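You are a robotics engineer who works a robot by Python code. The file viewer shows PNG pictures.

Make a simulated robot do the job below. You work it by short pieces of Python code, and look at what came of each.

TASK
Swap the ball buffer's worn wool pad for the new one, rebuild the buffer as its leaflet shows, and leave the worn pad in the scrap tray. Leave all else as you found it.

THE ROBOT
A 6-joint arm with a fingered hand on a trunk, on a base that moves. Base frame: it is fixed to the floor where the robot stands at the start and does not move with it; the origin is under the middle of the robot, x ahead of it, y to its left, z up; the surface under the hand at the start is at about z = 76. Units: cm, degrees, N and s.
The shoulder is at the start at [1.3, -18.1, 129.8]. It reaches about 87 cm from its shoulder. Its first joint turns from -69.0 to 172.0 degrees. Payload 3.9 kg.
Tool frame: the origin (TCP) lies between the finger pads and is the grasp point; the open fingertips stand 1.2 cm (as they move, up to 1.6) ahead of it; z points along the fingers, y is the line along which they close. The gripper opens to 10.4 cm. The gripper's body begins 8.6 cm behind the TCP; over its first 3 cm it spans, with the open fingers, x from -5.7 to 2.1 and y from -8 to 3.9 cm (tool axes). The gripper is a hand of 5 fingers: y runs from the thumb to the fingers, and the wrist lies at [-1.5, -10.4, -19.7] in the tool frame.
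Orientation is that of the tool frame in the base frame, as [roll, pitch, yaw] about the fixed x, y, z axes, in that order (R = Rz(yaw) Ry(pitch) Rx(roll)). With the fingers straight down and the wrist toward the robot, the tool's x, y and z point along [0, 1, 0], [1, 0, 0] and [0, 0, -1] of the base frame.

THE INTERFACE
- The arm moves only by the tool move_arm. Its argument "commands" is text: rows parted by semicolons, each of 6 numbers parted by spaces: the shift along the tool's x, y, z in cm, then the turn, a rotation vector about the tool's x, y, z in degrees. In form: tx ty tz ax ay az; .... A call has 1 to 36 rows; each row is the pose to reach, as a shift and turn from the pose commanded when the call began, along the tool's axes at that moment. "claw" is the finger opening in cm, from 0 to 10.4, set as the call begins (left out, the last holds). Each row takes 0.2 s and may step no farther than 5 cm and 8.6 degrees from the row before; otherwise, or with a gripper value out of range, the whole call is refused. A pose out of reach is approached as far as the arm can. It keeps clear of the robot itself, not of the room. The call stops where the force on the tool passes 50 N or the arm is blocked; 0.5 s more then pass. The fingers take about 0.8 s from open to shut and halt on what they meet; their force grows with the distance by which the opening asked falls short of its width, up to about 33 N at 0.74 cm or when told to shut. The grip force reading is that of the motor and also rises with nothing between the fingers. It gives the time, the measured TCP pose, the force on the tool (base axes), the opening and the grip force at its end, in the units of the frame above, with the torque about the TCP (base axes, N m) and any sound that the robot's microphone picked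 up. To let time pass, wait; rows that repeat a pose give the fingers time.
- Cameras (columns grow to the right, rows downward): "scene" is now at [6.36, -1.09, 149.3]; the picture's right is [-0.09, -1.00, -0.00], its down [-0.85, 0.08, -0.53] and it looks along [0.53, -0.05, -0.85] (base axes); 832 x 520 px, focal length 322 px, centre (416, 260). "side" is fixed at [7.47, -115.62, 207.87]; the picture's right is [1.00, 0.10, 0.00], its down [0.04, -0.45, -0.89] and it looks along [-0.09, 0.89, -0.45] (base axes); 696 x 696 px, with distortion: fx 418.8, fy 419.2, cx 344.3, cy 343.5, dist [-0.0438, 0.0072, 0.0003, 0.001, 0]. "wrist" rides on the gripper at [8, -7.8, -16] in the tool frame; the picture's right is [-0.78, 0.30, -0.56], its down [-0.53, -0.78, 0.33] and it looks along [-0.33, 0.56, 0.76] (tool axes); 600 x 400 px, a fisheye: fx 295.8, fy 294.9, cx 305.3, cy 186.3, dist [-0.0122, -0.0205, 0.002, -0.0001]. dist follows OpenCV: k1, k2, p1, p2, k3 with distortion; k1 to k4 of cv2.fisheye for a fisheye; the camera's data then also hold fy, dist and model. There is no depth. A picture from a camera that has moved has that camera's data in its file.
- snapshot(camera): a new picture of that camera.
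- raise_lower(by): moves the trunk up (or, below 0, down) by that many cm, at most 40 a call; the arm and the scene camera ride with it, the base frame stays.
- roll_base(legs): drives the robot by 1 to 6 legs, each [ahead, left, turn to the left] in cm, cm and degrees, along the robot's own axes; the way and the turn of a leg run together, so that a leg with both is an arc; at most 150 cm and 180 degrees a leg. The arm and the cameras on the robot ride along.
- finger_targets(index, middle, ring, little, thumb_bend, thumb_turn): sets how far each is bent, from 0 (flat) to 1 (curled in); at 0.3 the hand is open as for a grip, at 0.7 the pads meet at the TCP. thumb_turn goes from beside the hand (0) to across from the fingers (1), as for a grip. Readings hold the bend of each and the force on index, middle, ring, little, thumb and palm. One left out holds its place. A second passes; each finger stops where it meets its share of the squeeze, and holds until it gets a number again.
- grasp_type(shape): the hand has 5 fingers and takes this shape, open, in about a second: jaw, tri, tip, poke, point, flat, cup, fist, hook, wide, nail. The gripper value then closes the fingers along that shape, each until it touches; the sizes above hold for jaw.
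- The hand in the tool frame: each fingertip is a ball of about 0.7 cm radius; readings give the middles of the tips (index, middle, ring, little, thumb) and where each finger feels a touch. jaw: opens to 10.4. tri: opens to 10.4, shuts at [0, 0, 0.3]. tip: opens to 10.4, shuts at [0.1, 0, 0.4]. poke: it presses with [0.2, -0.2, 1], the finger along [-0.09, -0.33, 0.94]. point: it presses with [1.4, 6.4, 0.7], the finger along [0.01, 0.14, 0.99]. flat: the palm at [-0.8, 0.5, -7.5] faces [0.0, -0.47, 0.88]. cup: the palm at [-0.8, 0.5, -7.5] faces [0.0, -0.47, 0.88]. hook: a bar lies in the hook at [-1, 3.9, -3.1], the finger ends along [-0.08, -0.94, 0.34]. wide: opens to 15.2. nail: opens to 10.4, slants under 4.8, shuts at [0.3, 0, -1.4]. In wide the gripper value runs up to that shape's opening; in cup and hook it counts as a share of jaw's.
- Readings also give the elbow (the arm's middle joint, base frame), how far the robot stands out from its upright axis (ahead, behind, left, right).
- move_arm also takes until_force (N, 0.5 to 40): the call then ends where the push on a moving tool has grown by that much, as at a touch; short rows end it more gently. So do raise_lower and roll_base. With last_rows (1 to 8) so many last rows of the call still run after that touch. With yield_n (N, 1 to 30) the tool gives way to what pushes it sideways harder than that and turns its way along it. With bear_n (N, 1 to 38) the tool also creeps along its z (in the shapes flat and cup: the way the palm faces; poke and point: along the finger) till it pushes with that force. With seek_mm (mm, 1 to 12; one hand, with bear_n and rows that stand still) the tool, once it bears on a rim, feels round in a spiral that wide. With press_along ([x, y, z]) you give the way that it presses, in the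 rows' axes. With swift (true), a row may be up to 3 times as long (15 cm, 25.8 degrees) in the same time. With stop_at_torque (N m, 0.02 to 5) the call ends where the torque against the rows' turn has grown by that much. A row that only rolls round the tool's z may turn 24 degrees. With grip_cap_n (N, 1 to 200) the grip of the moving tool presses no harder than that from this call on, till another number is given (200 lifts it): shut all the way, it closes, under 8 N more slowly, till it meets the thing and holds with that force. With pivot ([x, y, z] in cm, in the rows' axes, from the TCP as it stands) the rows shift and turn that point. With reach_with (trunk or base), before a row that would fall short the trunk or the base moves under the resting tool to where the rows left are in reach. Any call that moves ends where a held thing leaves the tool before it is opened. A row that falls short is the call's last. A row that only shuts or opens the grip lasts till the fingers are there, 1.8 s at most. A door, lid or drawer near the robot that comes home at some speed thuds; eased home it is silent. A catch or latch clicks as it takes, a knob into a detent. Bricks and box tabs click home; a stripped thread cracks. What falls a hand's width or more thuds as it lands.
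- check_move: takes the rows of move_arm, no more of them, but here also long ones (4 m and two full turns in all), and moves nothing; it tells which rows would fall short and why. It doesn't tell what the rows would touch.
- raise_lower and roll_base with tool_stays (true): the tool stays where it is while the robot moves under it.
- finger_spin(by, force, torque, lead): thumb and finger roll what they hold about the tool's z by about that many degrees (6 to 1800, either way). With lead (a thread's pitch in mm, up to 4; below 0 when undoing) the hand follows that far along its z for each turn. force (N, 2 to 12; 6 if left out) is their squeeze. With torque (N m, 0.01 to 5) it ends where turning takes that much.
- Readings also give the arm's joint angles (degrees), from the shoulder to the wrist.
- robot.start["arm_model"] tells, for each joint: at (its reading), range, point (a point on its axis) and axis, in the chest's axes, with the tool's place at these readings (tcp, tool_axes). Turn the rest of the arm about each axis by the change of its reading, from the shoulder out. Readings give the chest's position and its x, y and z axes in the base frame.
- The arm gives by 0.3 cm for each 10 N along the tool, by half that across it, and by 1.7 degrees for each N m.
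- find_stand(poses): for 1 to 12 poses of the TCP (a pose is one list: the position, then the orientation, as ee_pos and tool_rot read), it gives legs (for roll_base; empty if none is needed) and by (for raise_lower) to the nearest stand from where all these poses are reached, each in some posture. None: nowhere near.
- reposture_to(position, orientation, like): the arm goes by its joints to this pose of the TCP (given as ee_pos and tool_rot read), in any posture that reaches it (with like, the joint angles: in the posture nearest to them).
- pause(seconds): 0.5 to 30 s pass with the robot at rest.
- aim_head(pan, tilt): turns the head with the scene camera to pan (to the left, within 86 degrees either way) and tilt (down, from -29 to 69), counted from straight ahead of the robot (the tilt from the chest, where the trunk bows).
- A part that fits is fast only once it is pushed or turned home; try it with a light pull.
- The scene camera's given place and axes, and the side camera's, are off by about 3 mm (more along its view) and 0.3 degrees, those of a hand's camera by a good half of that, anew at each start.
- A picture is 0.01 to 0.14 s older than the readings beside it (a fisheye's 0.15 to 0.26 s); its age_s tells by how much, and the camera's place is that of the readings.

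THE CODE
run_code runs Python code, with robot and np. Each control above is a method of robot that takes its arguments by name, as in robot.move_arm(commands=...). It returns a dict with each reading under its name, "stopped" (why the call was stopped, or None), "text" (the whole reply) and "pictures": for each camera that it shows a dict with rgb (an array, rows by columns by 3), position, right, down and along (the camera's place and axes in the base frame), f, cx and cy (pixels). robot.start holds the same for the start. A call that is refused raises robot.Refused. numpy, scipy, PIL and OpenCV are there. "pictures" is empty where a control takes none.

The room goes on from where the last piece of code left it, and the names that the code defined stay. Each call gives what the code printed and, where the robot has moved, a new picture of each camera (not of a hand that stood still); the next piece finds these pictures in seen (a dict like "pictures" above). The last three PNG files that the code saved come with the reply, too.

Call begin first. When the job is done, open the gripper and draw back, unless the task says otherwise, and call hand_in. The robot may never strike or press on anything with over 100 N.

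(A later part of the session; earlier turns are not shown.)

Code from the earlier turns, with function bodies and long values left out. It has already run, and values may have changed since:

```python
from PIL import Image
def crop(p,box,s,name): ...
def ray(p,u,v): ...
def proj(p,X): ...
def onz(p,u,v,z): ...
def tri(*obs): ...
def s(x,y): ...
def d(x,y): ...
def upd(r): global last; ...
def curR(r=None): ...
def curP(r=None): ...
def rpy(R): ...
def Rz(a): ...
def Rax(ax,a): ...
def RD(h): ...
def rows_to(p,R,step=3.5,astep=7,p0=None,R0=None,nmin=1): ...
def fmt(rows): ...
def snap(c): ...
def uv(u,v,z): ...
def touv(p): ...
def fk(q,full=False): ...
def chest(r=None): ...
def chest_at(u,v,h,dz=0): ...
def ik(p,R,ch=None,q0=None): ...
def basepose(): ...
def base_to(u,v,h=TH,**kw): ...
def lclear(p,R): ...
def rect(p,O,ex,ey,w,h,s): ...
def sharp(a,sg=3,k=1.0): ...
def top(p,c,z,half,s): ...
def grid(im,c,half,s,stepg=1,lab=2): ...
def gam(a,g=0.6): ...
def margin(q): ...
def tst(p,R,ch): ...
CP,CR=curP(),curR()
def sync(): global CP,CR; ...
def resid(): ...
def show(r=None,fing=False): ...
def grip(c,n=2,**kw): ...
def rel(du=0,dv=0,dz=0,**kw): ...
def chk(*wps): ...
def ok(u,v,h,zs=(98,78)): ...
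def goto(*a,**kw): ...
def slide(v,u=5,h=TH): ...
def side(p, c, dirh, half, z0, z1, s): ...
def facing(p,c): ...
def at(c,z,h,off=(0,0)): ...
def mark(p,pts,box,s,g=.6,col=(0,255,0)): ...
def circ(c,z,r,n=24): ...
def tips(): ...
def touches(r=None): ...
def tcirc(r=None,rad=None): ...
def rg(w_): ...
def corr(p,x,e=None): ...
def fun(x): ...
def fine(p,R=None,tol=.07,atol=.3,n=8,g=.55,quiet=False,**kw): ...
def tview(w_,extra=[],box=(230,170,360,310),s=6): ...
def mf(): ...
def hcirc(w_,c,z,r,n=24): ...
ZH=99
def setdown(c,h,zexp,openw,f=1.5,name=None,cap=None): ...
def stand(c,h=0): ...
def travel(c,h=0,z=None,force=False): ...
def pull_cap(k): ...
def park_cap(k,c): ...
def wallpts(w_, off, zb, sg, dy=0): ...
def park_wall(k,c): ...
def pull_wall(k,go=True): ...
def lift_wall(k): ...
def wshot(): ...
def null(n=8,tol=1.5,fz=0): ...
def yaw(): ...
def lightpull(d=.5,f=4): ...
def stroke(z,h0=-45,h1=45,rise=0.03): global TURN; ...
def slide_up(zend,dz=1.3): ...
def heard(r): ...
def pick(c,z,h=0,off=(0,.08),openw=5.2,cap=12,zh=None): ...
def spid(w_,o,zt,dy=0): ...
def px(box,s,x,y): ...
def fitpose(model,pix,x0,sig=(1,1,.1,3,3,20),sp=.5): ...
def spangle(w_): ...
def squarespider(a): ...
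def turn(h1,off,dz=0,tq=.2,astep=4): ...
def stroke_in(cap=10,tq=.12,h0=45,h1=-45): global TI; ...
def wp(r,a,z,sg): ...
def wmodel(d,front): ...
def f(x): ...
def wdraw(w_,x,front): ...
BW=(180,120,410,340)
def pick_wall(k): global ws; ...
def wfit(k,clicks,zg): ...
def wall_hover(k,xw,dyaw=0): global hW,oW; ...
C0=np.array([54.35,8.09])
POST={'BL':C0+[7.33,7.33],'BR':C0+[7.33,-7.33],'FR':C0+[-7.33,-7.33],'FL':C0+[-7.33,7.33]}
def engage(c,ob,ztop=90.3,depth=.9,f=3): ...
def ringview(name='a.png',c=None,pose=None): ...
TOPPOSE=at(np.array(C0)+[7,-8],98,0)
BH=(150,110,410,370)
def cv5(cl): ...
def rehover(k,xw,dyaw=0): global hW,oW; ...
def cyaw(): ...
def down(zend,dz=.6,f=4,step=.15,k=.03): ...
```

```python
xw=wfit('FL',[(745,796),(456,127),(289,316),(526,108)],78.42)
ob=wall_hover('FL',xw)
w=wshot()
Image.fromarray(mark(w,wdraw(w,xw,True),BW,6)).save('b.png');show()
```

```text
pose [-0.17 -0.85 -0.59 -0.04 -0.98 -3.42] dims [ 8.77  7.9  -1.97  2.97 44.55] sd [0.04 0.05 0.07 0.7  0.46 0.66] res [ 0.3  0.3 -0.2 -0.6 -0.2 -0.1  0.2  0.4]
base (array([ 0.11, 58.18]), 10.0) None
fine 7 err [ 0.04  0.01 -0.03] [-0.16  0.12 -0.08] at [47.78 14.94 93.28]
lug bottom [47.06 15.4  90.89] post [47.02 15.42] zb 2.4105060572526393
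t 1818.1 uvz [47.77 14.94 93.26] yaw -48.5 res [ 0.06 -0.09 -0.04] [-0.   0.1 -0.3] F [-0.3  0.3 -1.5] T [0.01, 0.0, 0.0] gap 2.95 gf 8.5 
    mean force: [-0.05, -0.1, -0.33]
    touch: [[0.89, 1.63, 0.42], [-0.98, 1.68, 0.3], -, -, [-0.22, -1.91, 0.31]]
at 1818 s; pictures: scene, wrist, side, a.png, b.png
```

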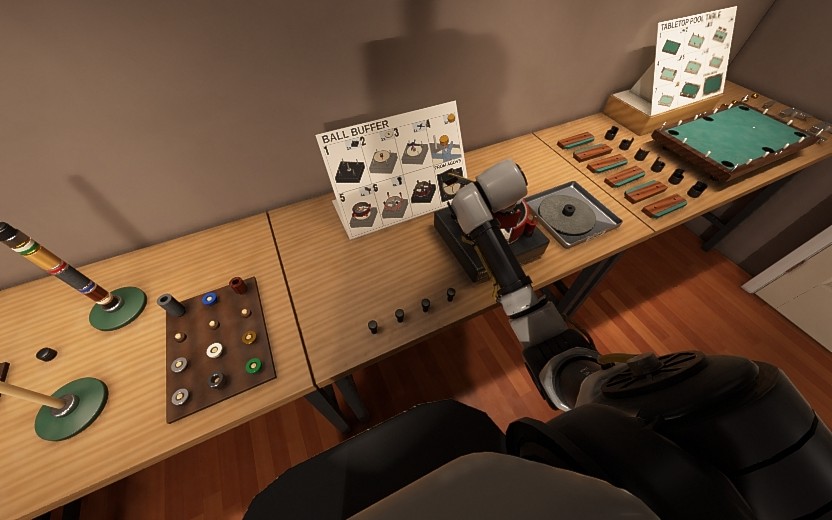

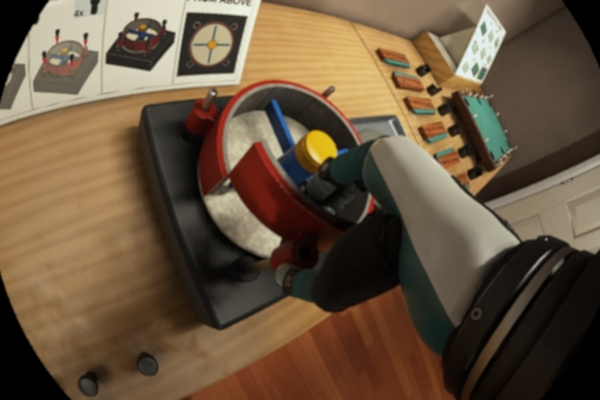

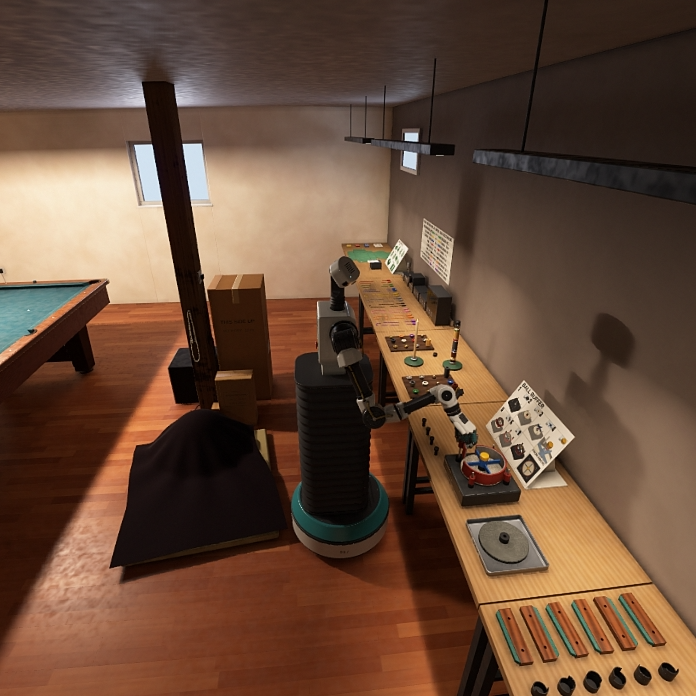

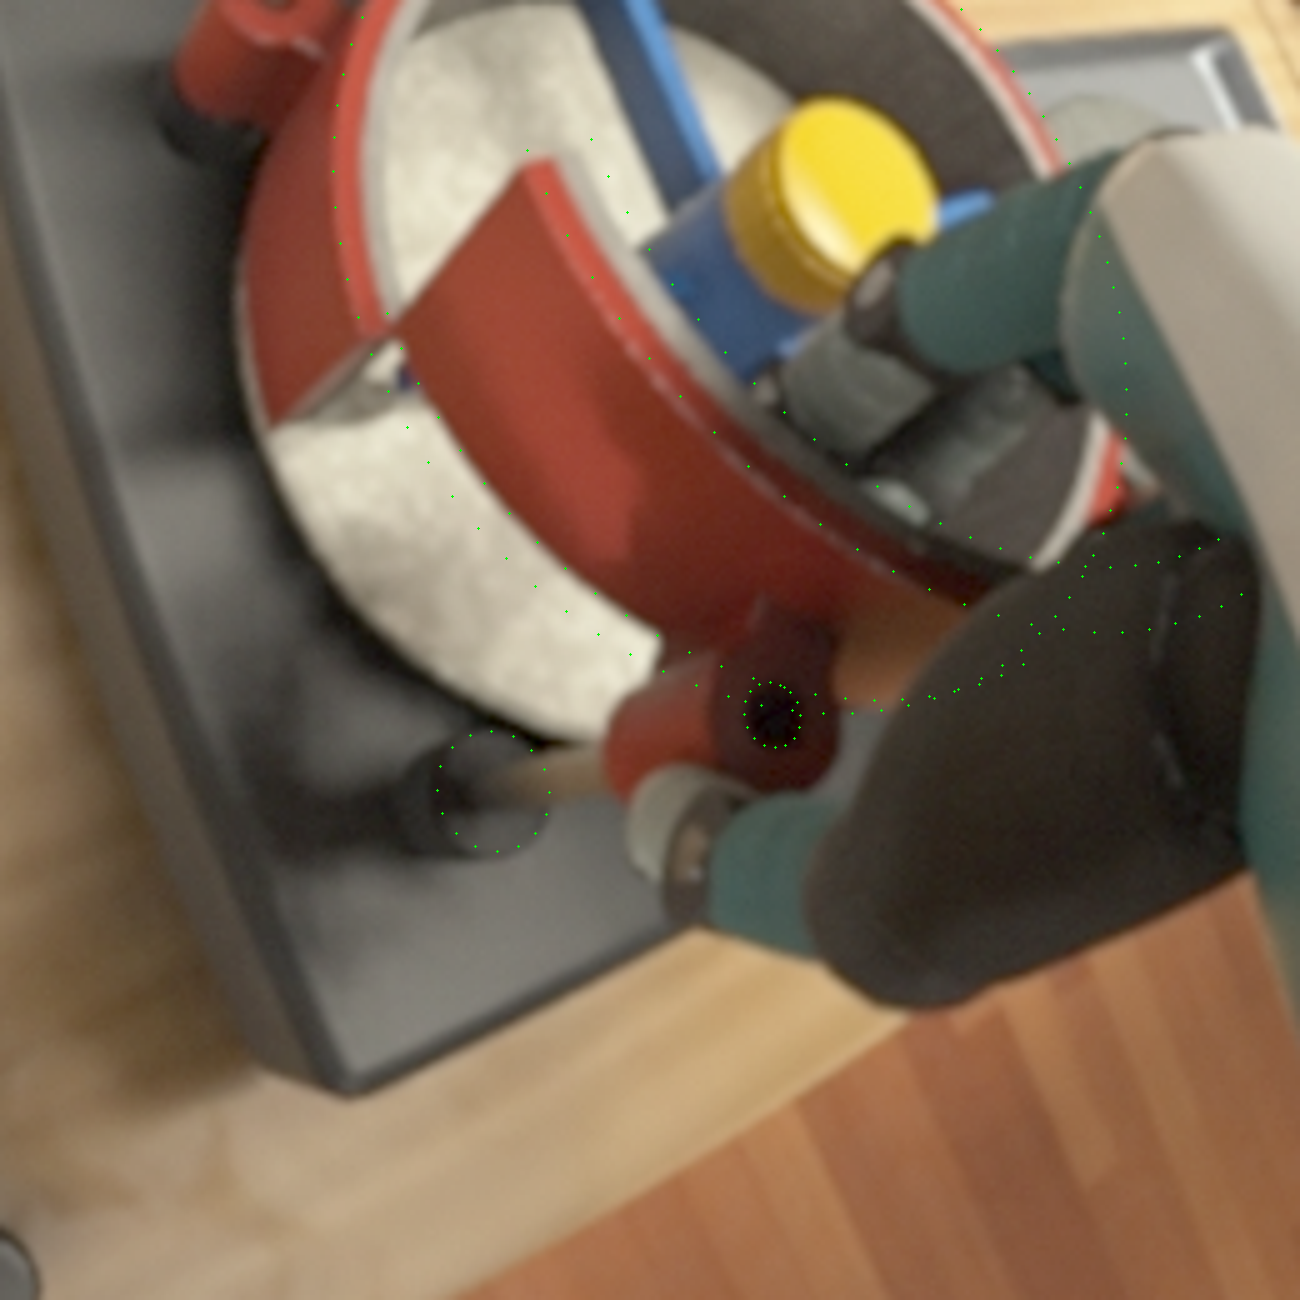

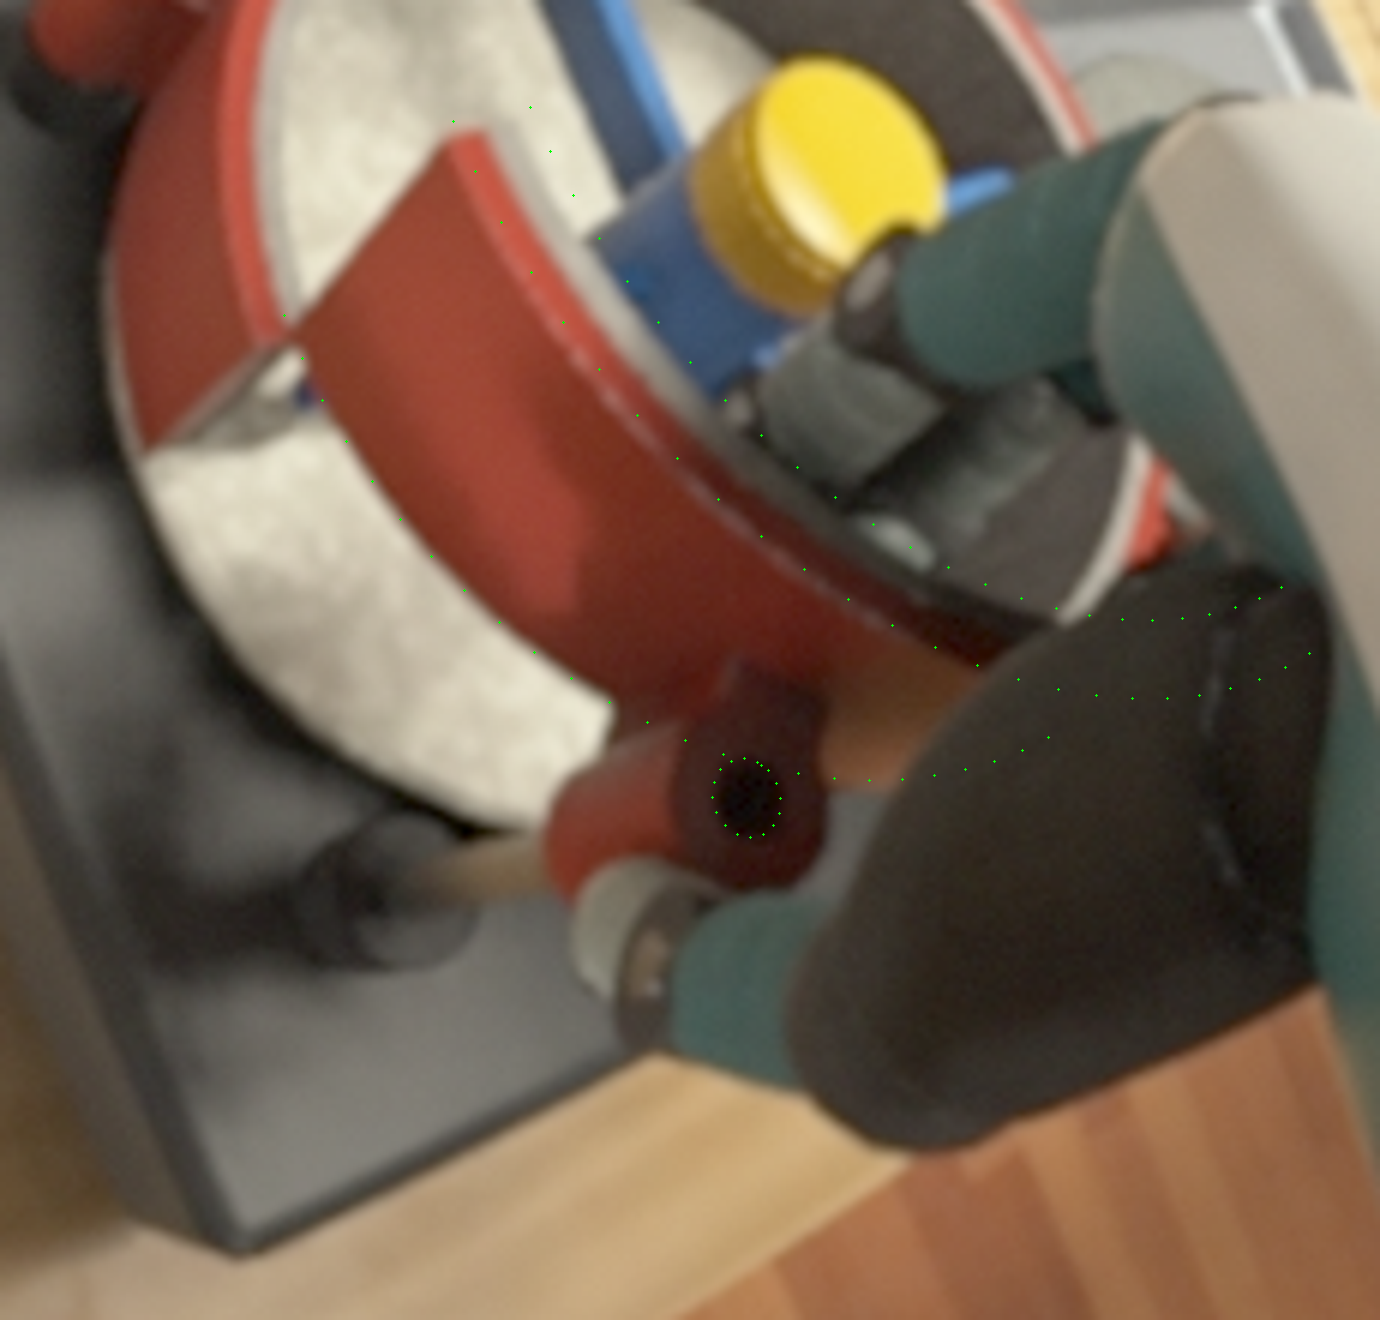

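```python
xw=wfit('FL',[(748,799),(449,137),(288,330),(517,118)],78.42)
ob=rehover('FL',xw,dyaw=1)
print(engage(np.array(POST['FL'])+[-.03,.03],ob))
w=ringview('a.png');show()
Image.fromarray(mark(w,wdraw(w,xw,True),BW,6)).save('b.png')
```

```text
pose [-0.23 -0.85 -0.57  0.39 -1.73 -3.99] dims [ 8.76  7.91 -1.97  2.96 44.51] sd [0.04 0.05 0.07 0.7  0.46 0.66] res [ 0.4  0.3 -0.2 -0.5 -0.3 -0.3  0.2  0.4]
fine 7 err [-0.04  0.04  0.11] [-0.08  0.06 -0.01] at [47.8  15.03 93.34]
lug bottom [46.97 15.46 90.91] [47.02 15.42] -47.99049140284864
[47.08 15.34 90.72] [ 0.14 -0.25 -0.38]  
[47.05 15.5  90.37] [ 0.38 -0.27 -0.42]  
[47.04 15.43 90.18] [-0.11  0.2  -0.53]  
[46.96 15.37 89.97] [ 0.03  0.44 -0.74]  
[46.95 15.55 89.83] [ 0.24 -0.68 -0.64]  
[46.97 15.61 89.5 ] [-0.57 -0.37 -0.86]  
[47.   15.33 89.41] [-0.93  1.05 -0.56]  
[47.01 15.39 89.35] [-0.27  0.19 -0.55]  
True
t 1835.8 uvz [47.83 14.95 91.77] yaw -47.9 res [ 0.13 -0.23  0.18] [-0.  -0.1  0.1] F [-0.2 -0.3 -1.3] T [0.0, 0.03, -0.01] gap 2.96 gf 8.2 
    mean force: [-0.17, 0.29, -0.77]
    touch: [[0.85, 1.58, 0.36], [-1.04, 1.82, 0.41], -, -, [-0.19, -1.72, 0.3]]
at 1836 s; pictures: scene, wrist, side, a.png, b.png
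```

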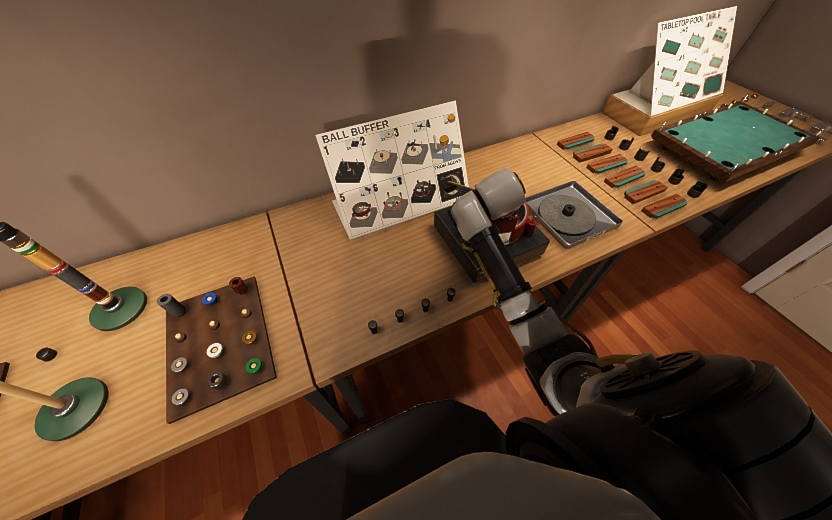

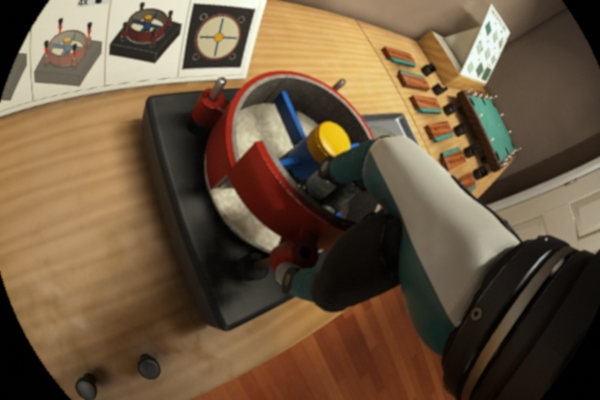

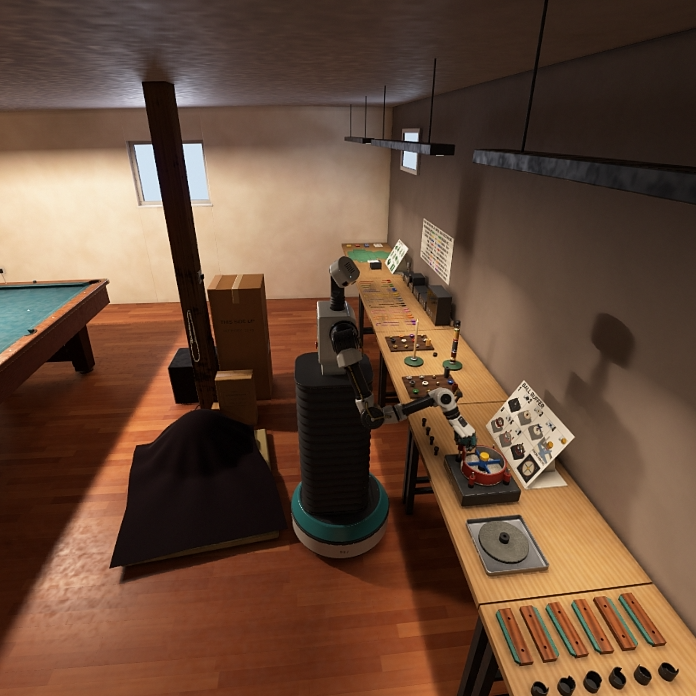

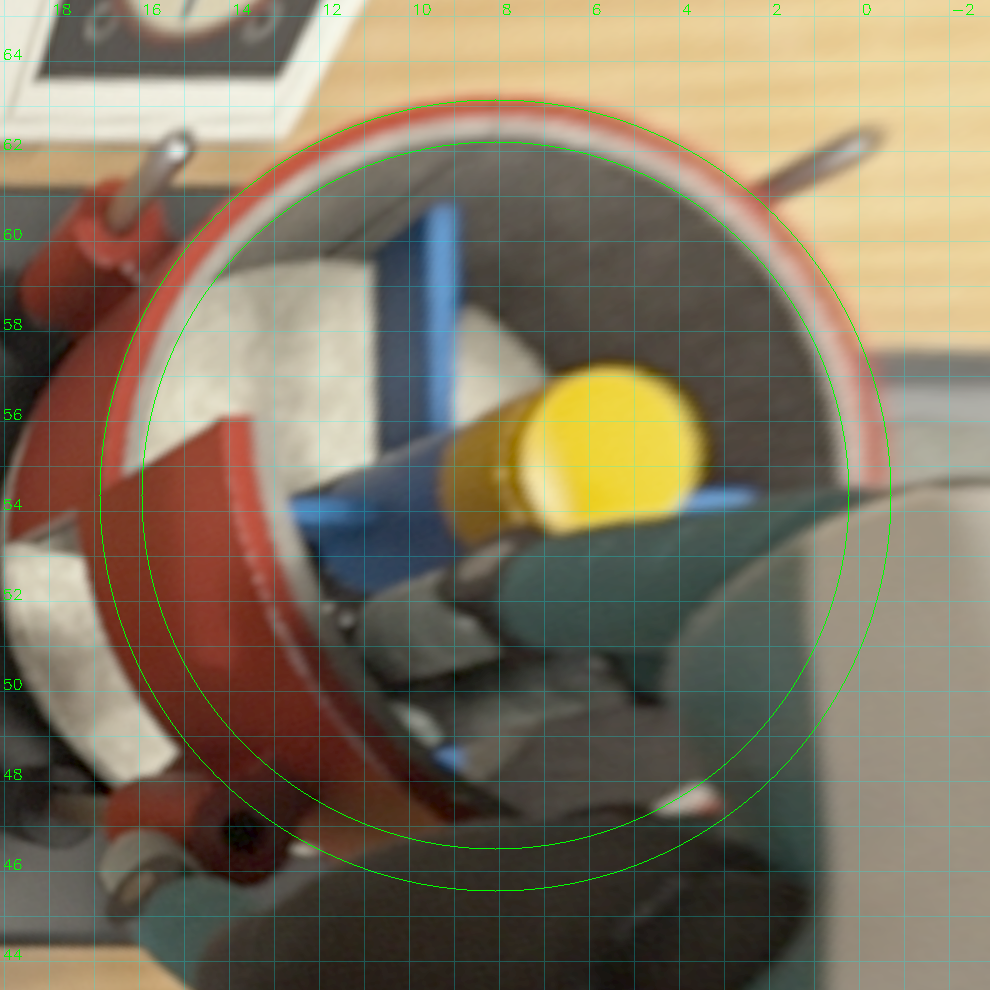

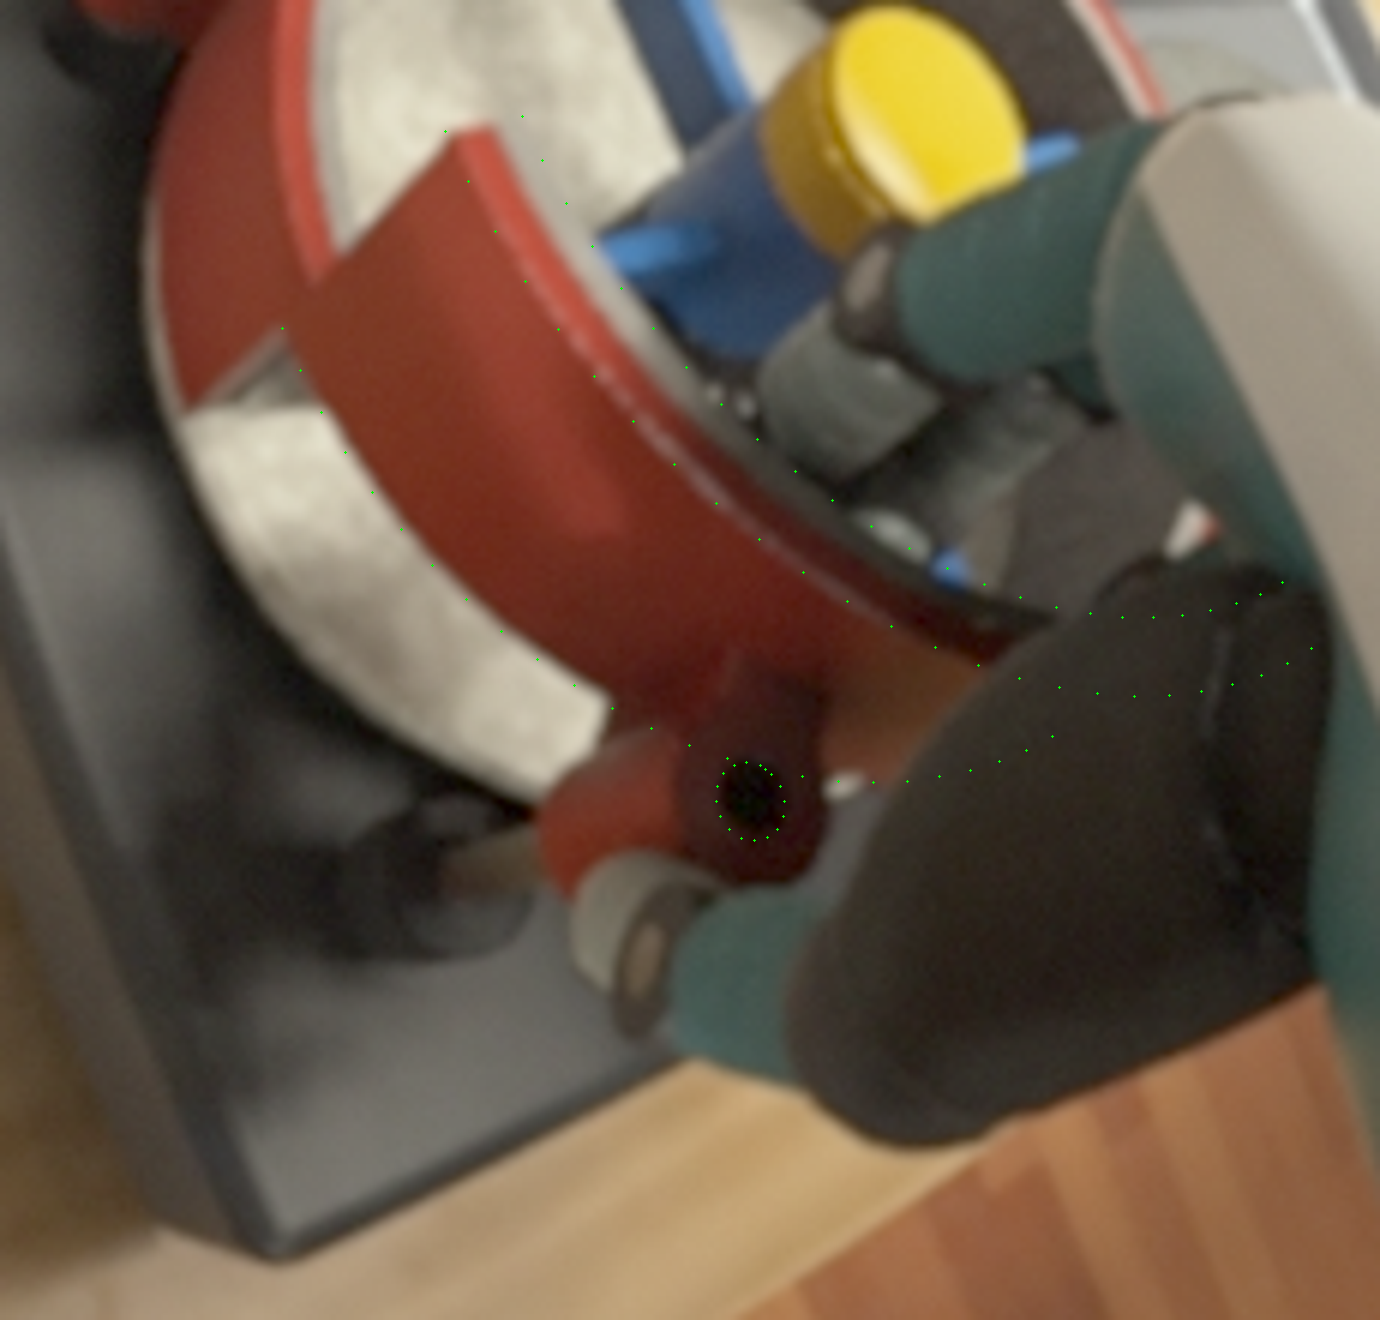

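```python
print(down(86.8,dz=.7,f=5,step=.2))
w=ringview('a.png');show()
Image.fromarray(mark(w,[],BH,5)).save('b.png')
```

```text
[47.71 15.13 91.06] [ 0.02  0.06 -0.16] [-0.01  0.04 -0.02]  
[47.75 15.06 90.17] [-0.09 -1.33 -0.16] [-0.01  0.   -0.02]  
[47.72 15.02 89.59] [ 1.01  0.06 -0.63] [ 0.04  0.   -0.04]  
[47.83 15.07 88.87] [ 0.74  0.99 -0.54] [ 0.01  0.   -0.04]  
[47.76 15.03 88.17] [ 1.91  0.28 -0.37] [ 0.02 -0.03 -0.03]  
[47.84 15.09 87.45] [-0.19 -0.46 -0.25] [0.02 0.   0.01]  
[47.83 15.13 87.21] [-0.63 -0.98  0.99] [-0.01 -0.01  0.02] STOP 
True
t 1851.4 uvz [47.8  15.09 87.2 ] yaw -48.0 res [0.01 0.01 0.  ] [0.1 0.  0. ] F [ 0.7 -0.   2.1] T [0.03, -0.02, 0.0] gap 2.86 gf 8.0 
    mean force: [-0.18, -0.15, 1.83]
    touch: [[0.87, 1.57, 0.4], [-1.09, 1.73, 0.34], -, -, [-0.04, -1.8, 0.27]]
at 1851 s; pictures: scene, wrist, side, a.png, b.png
```

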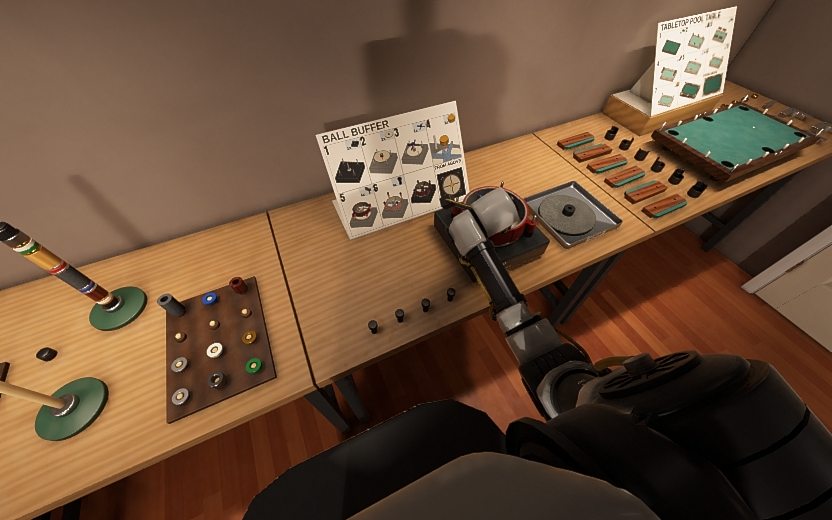

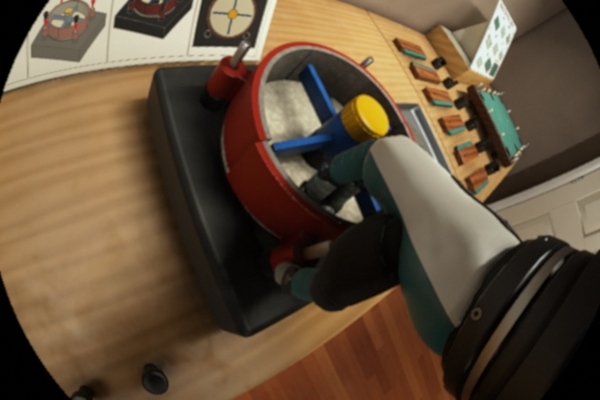

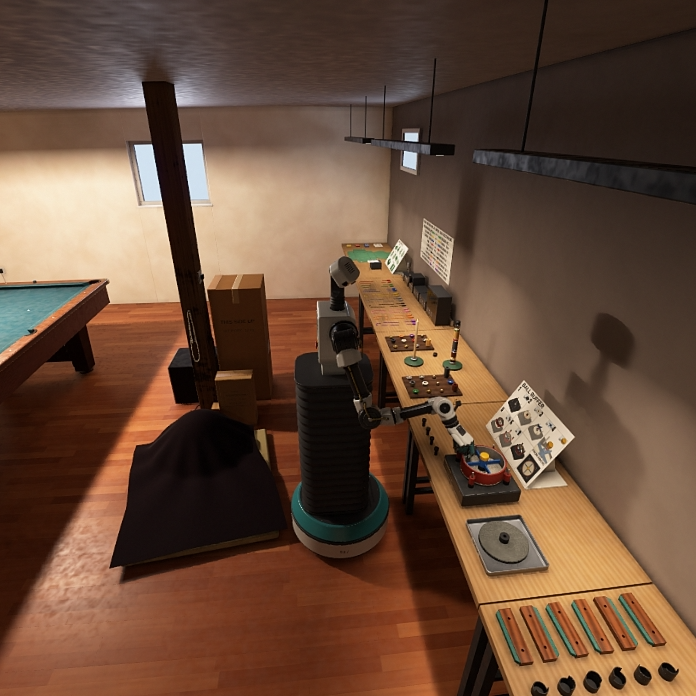

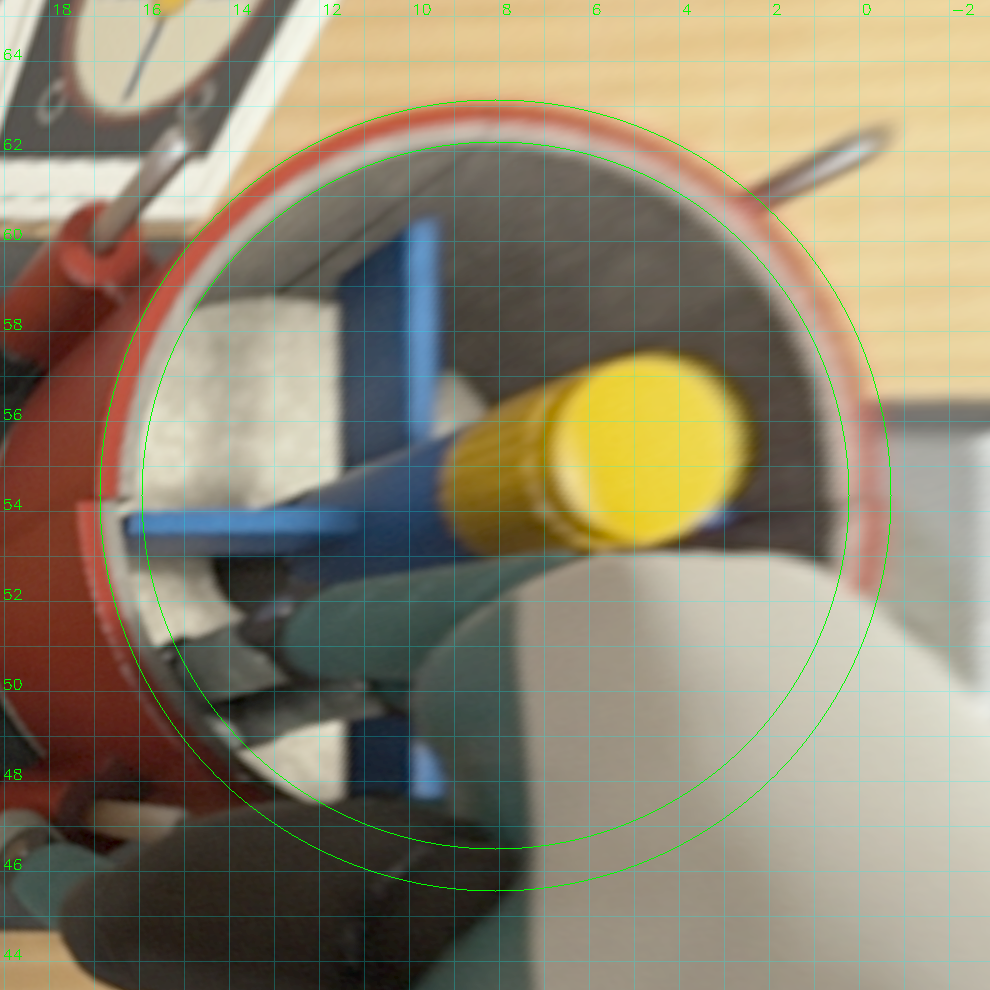

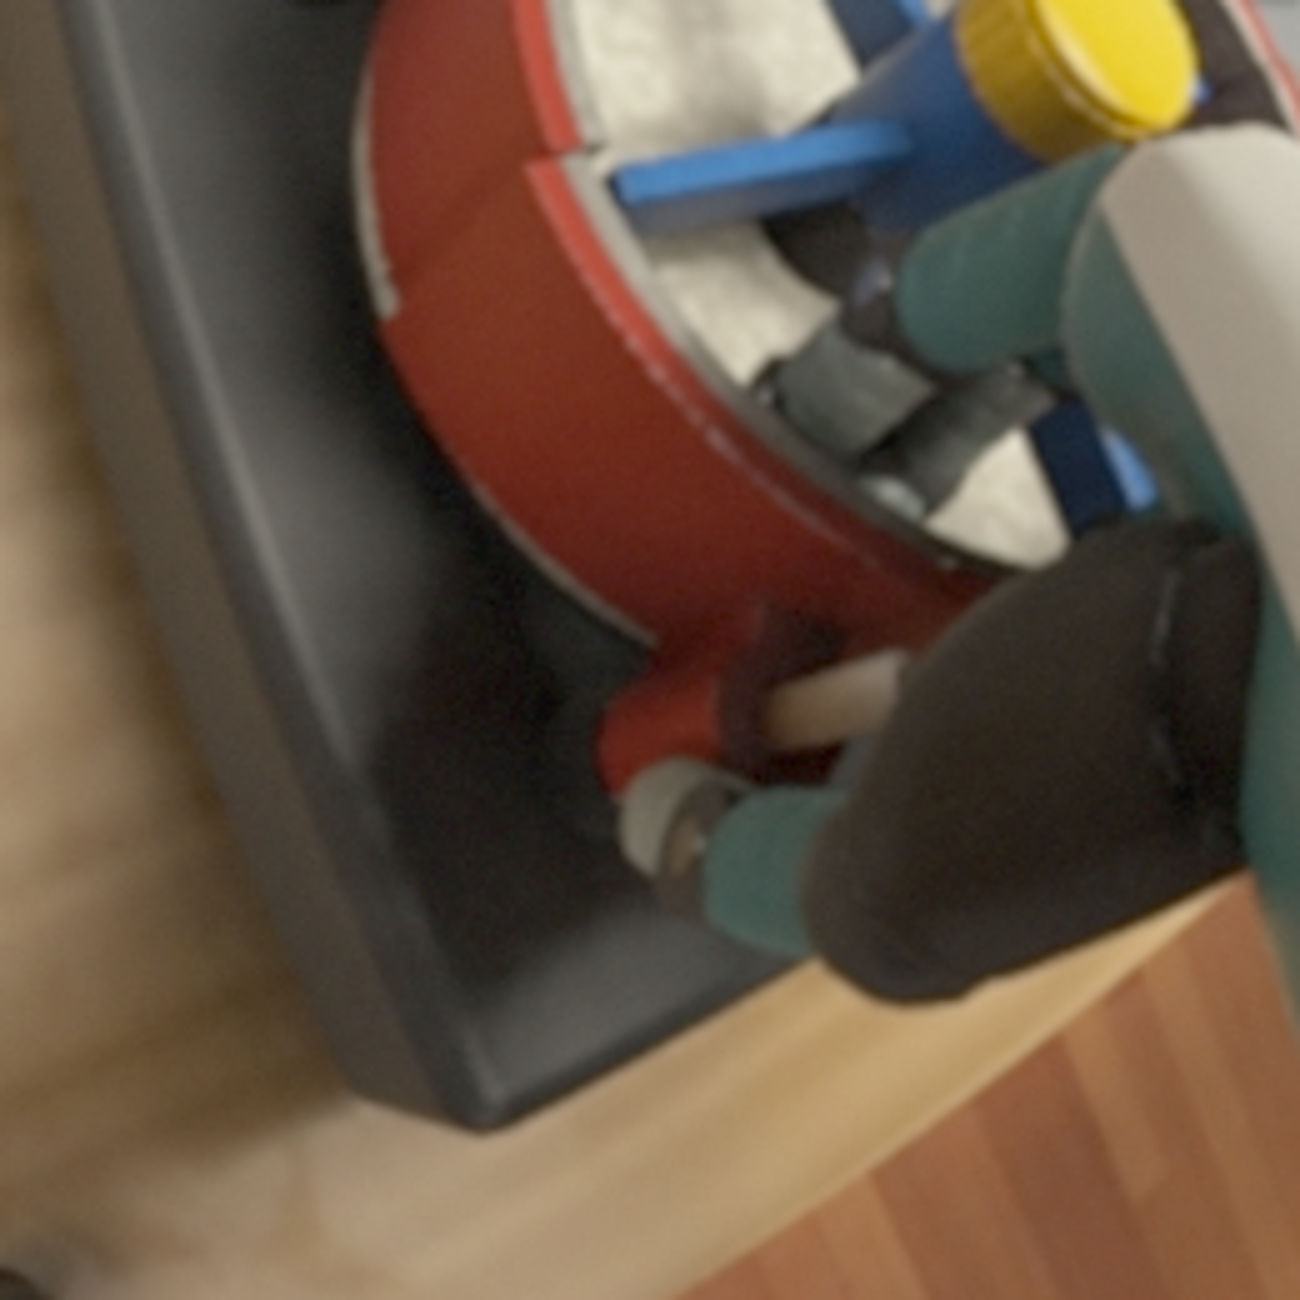

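```python
rel(dz=.04,quiet=True)
r=turn(cyaw()-2.0,oW,astep=1);show();print(mf())
w=ringview('a.png')
```

```text
t 1852.7 uvz [47.84 14.92 87.2 ] yaw -50.1 res [ 0.06 -0.13 -0.04] [ 0.3 -0.1 -0.1] F [-0.5  0.3  2.4] T [0.01, 0.01, -0.01] gap 2.97 gf 8.3 
    touch: [[1.01, 1.64, 0.4], [-0.97, 1.65, 0.26], -, -, [-0.11, -2.01, 0.26]]
[0.12 0.72 2.07]
at 1854 s; pictures: scene, wrist, side, a.png
```

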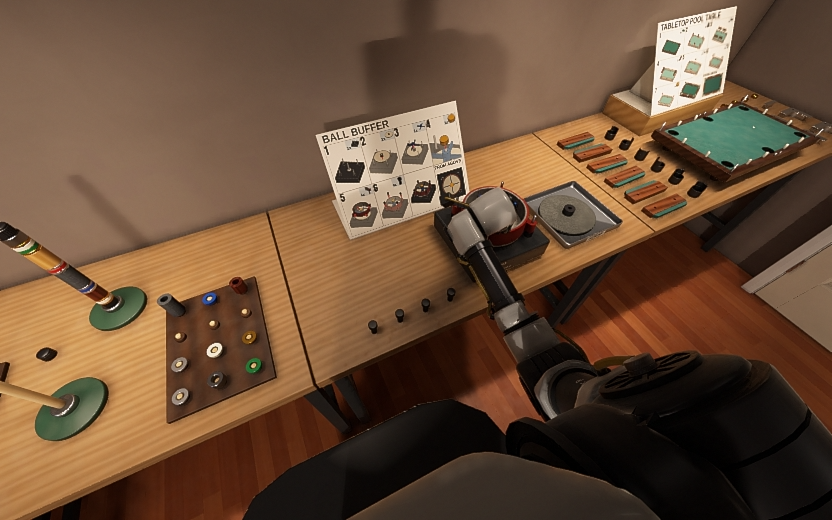

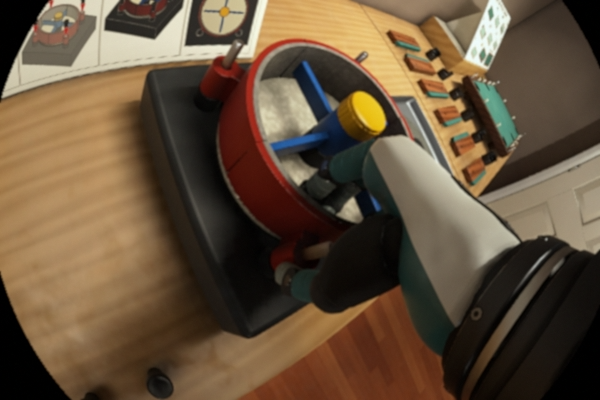

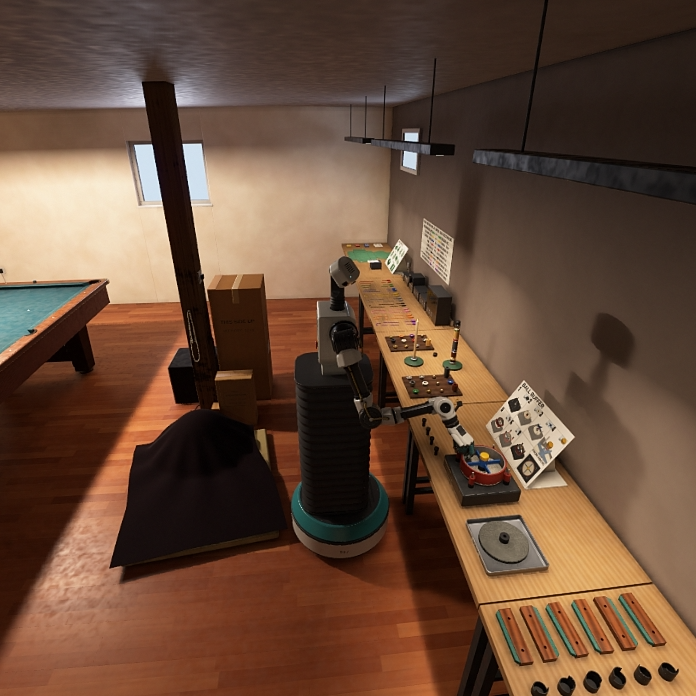

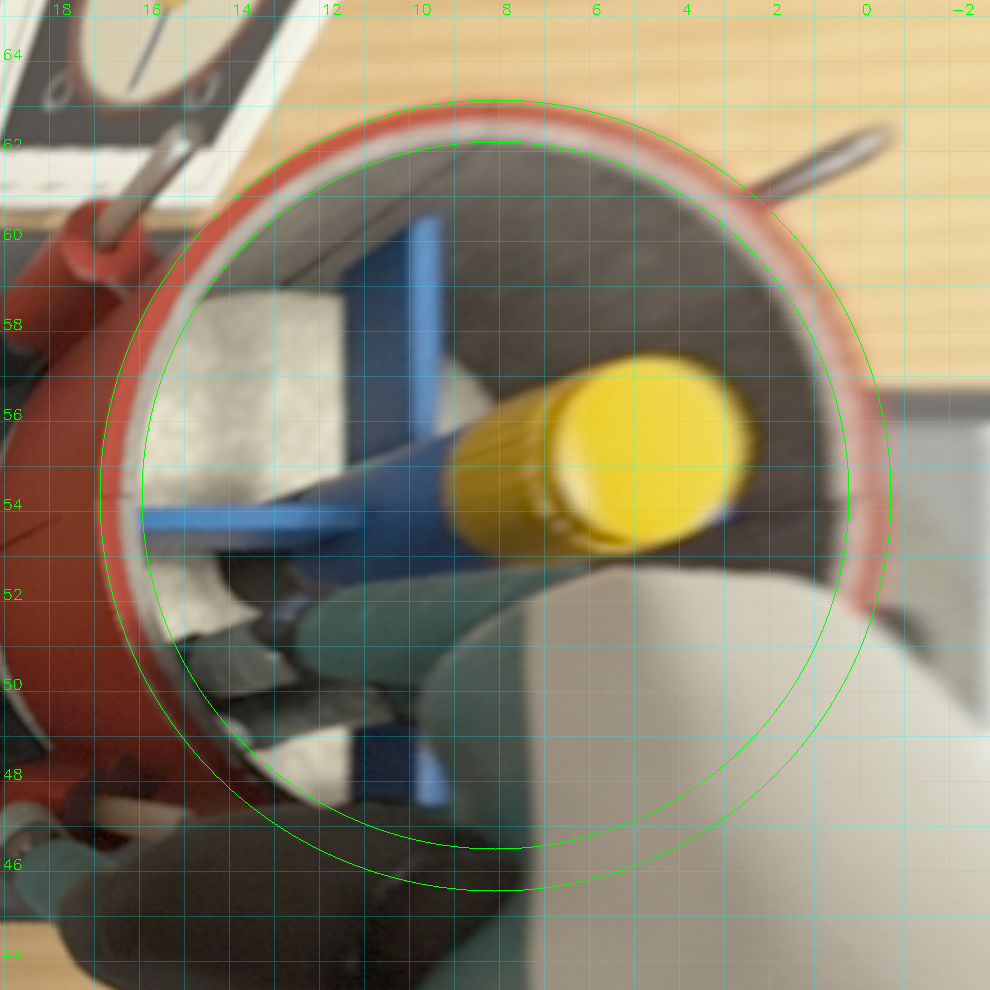

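```python
rel(dz=.04,quiet=True)
r=turn(cyaw()+.6,oW,astep=1);show();print(mf())
grip(3.8,n=5);grip(5.6,n=4)
w=ringview('a.png')
r=goto(CP+[0,0,94-CP[2]],step=.6,until_force=4,quiet=True);show()
rel(dz=ZH-CP[2],quiet=True)
travel(POST['BR'],0)
TOPPOSE=at(np.array(C0)+[5.5,-8],99,0)
w=ringview('b.png',pose=TOPPOSE)
```

```text
t 1855.0 uvz [47.81 15.04 87.2 ] yaw -49.6 res [ 0.03 -0.02 -0.08] [ 0.3  0.  -0.2] F [-0.2 -0.1 -0.1] T [0.01, 0.03, 0.01] gap 3.15 gf 9.0 
    touch: [[0.91, 1.65, 0.32], [-0.95, 1.7, 0.3], -, -, [-0.04, -1.85, 0.25]]
[ 0.12 -0.11  0.05]
t 1857.3 uvz [47.8  15.05 87.19] yaw -49.6 res [ 0.02 -0.01 -0.09] [ 0.3  0.  -0.2] F [0.2 0.2 0.2] T [0.03, 0.0, 0.0] gap 3.7 gf 0.1 
    mean force: [0.13, 0.02, 0.17]
    finger forces: [0.0, 0.0, 0.0, 0.0, 0.0, 0.0]
    fingertips: [[0.88, 2.62, 0.41], [-0.82, 2.71, 0.36], [-2.56, -0.67, -5.63], [-3.66, -0.9, -6.26], [0.03, -2.68, 0.32]]
t 1858.9 uvz [47.8  15.05 87.2 ] yaw -49.6 res [ 0.02 -0.01 -0.08] [ 0.3  0.  -0.2] F [ 0.5  0.1 -0.4] T [0.01, 0.0, -0.02] gap 5.29 gf 0.1 
    mean force: [0.16, -0.12, -0.15]
    finger forces: [0.0, 0.0, 0.1, 0.0, 0.0, 0.1]
    fingertips: [[0.95, 3.49, 0.42], [-0.94, 3.51, 0.36], [-2.56, -0.67, -5.63], [-3.66, -0.9, -6.26], [0.07, -3.49, 0.27]]
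t 1862.5 uvz [47.99 15.   93.95] yaw -49.6 res [ 0.2  -0.06 -0.05] [ 0.3  0.  -0.2] F [ 0.4 -0.2 -0.2] T [0.0, 0.01, 0.01] gap 5.29 gf 0.1 
base (array([ 6.12, 34.89]), 11.7) None
at 1869 s; pictures: scene, wrist, side, a.png, b.png
```

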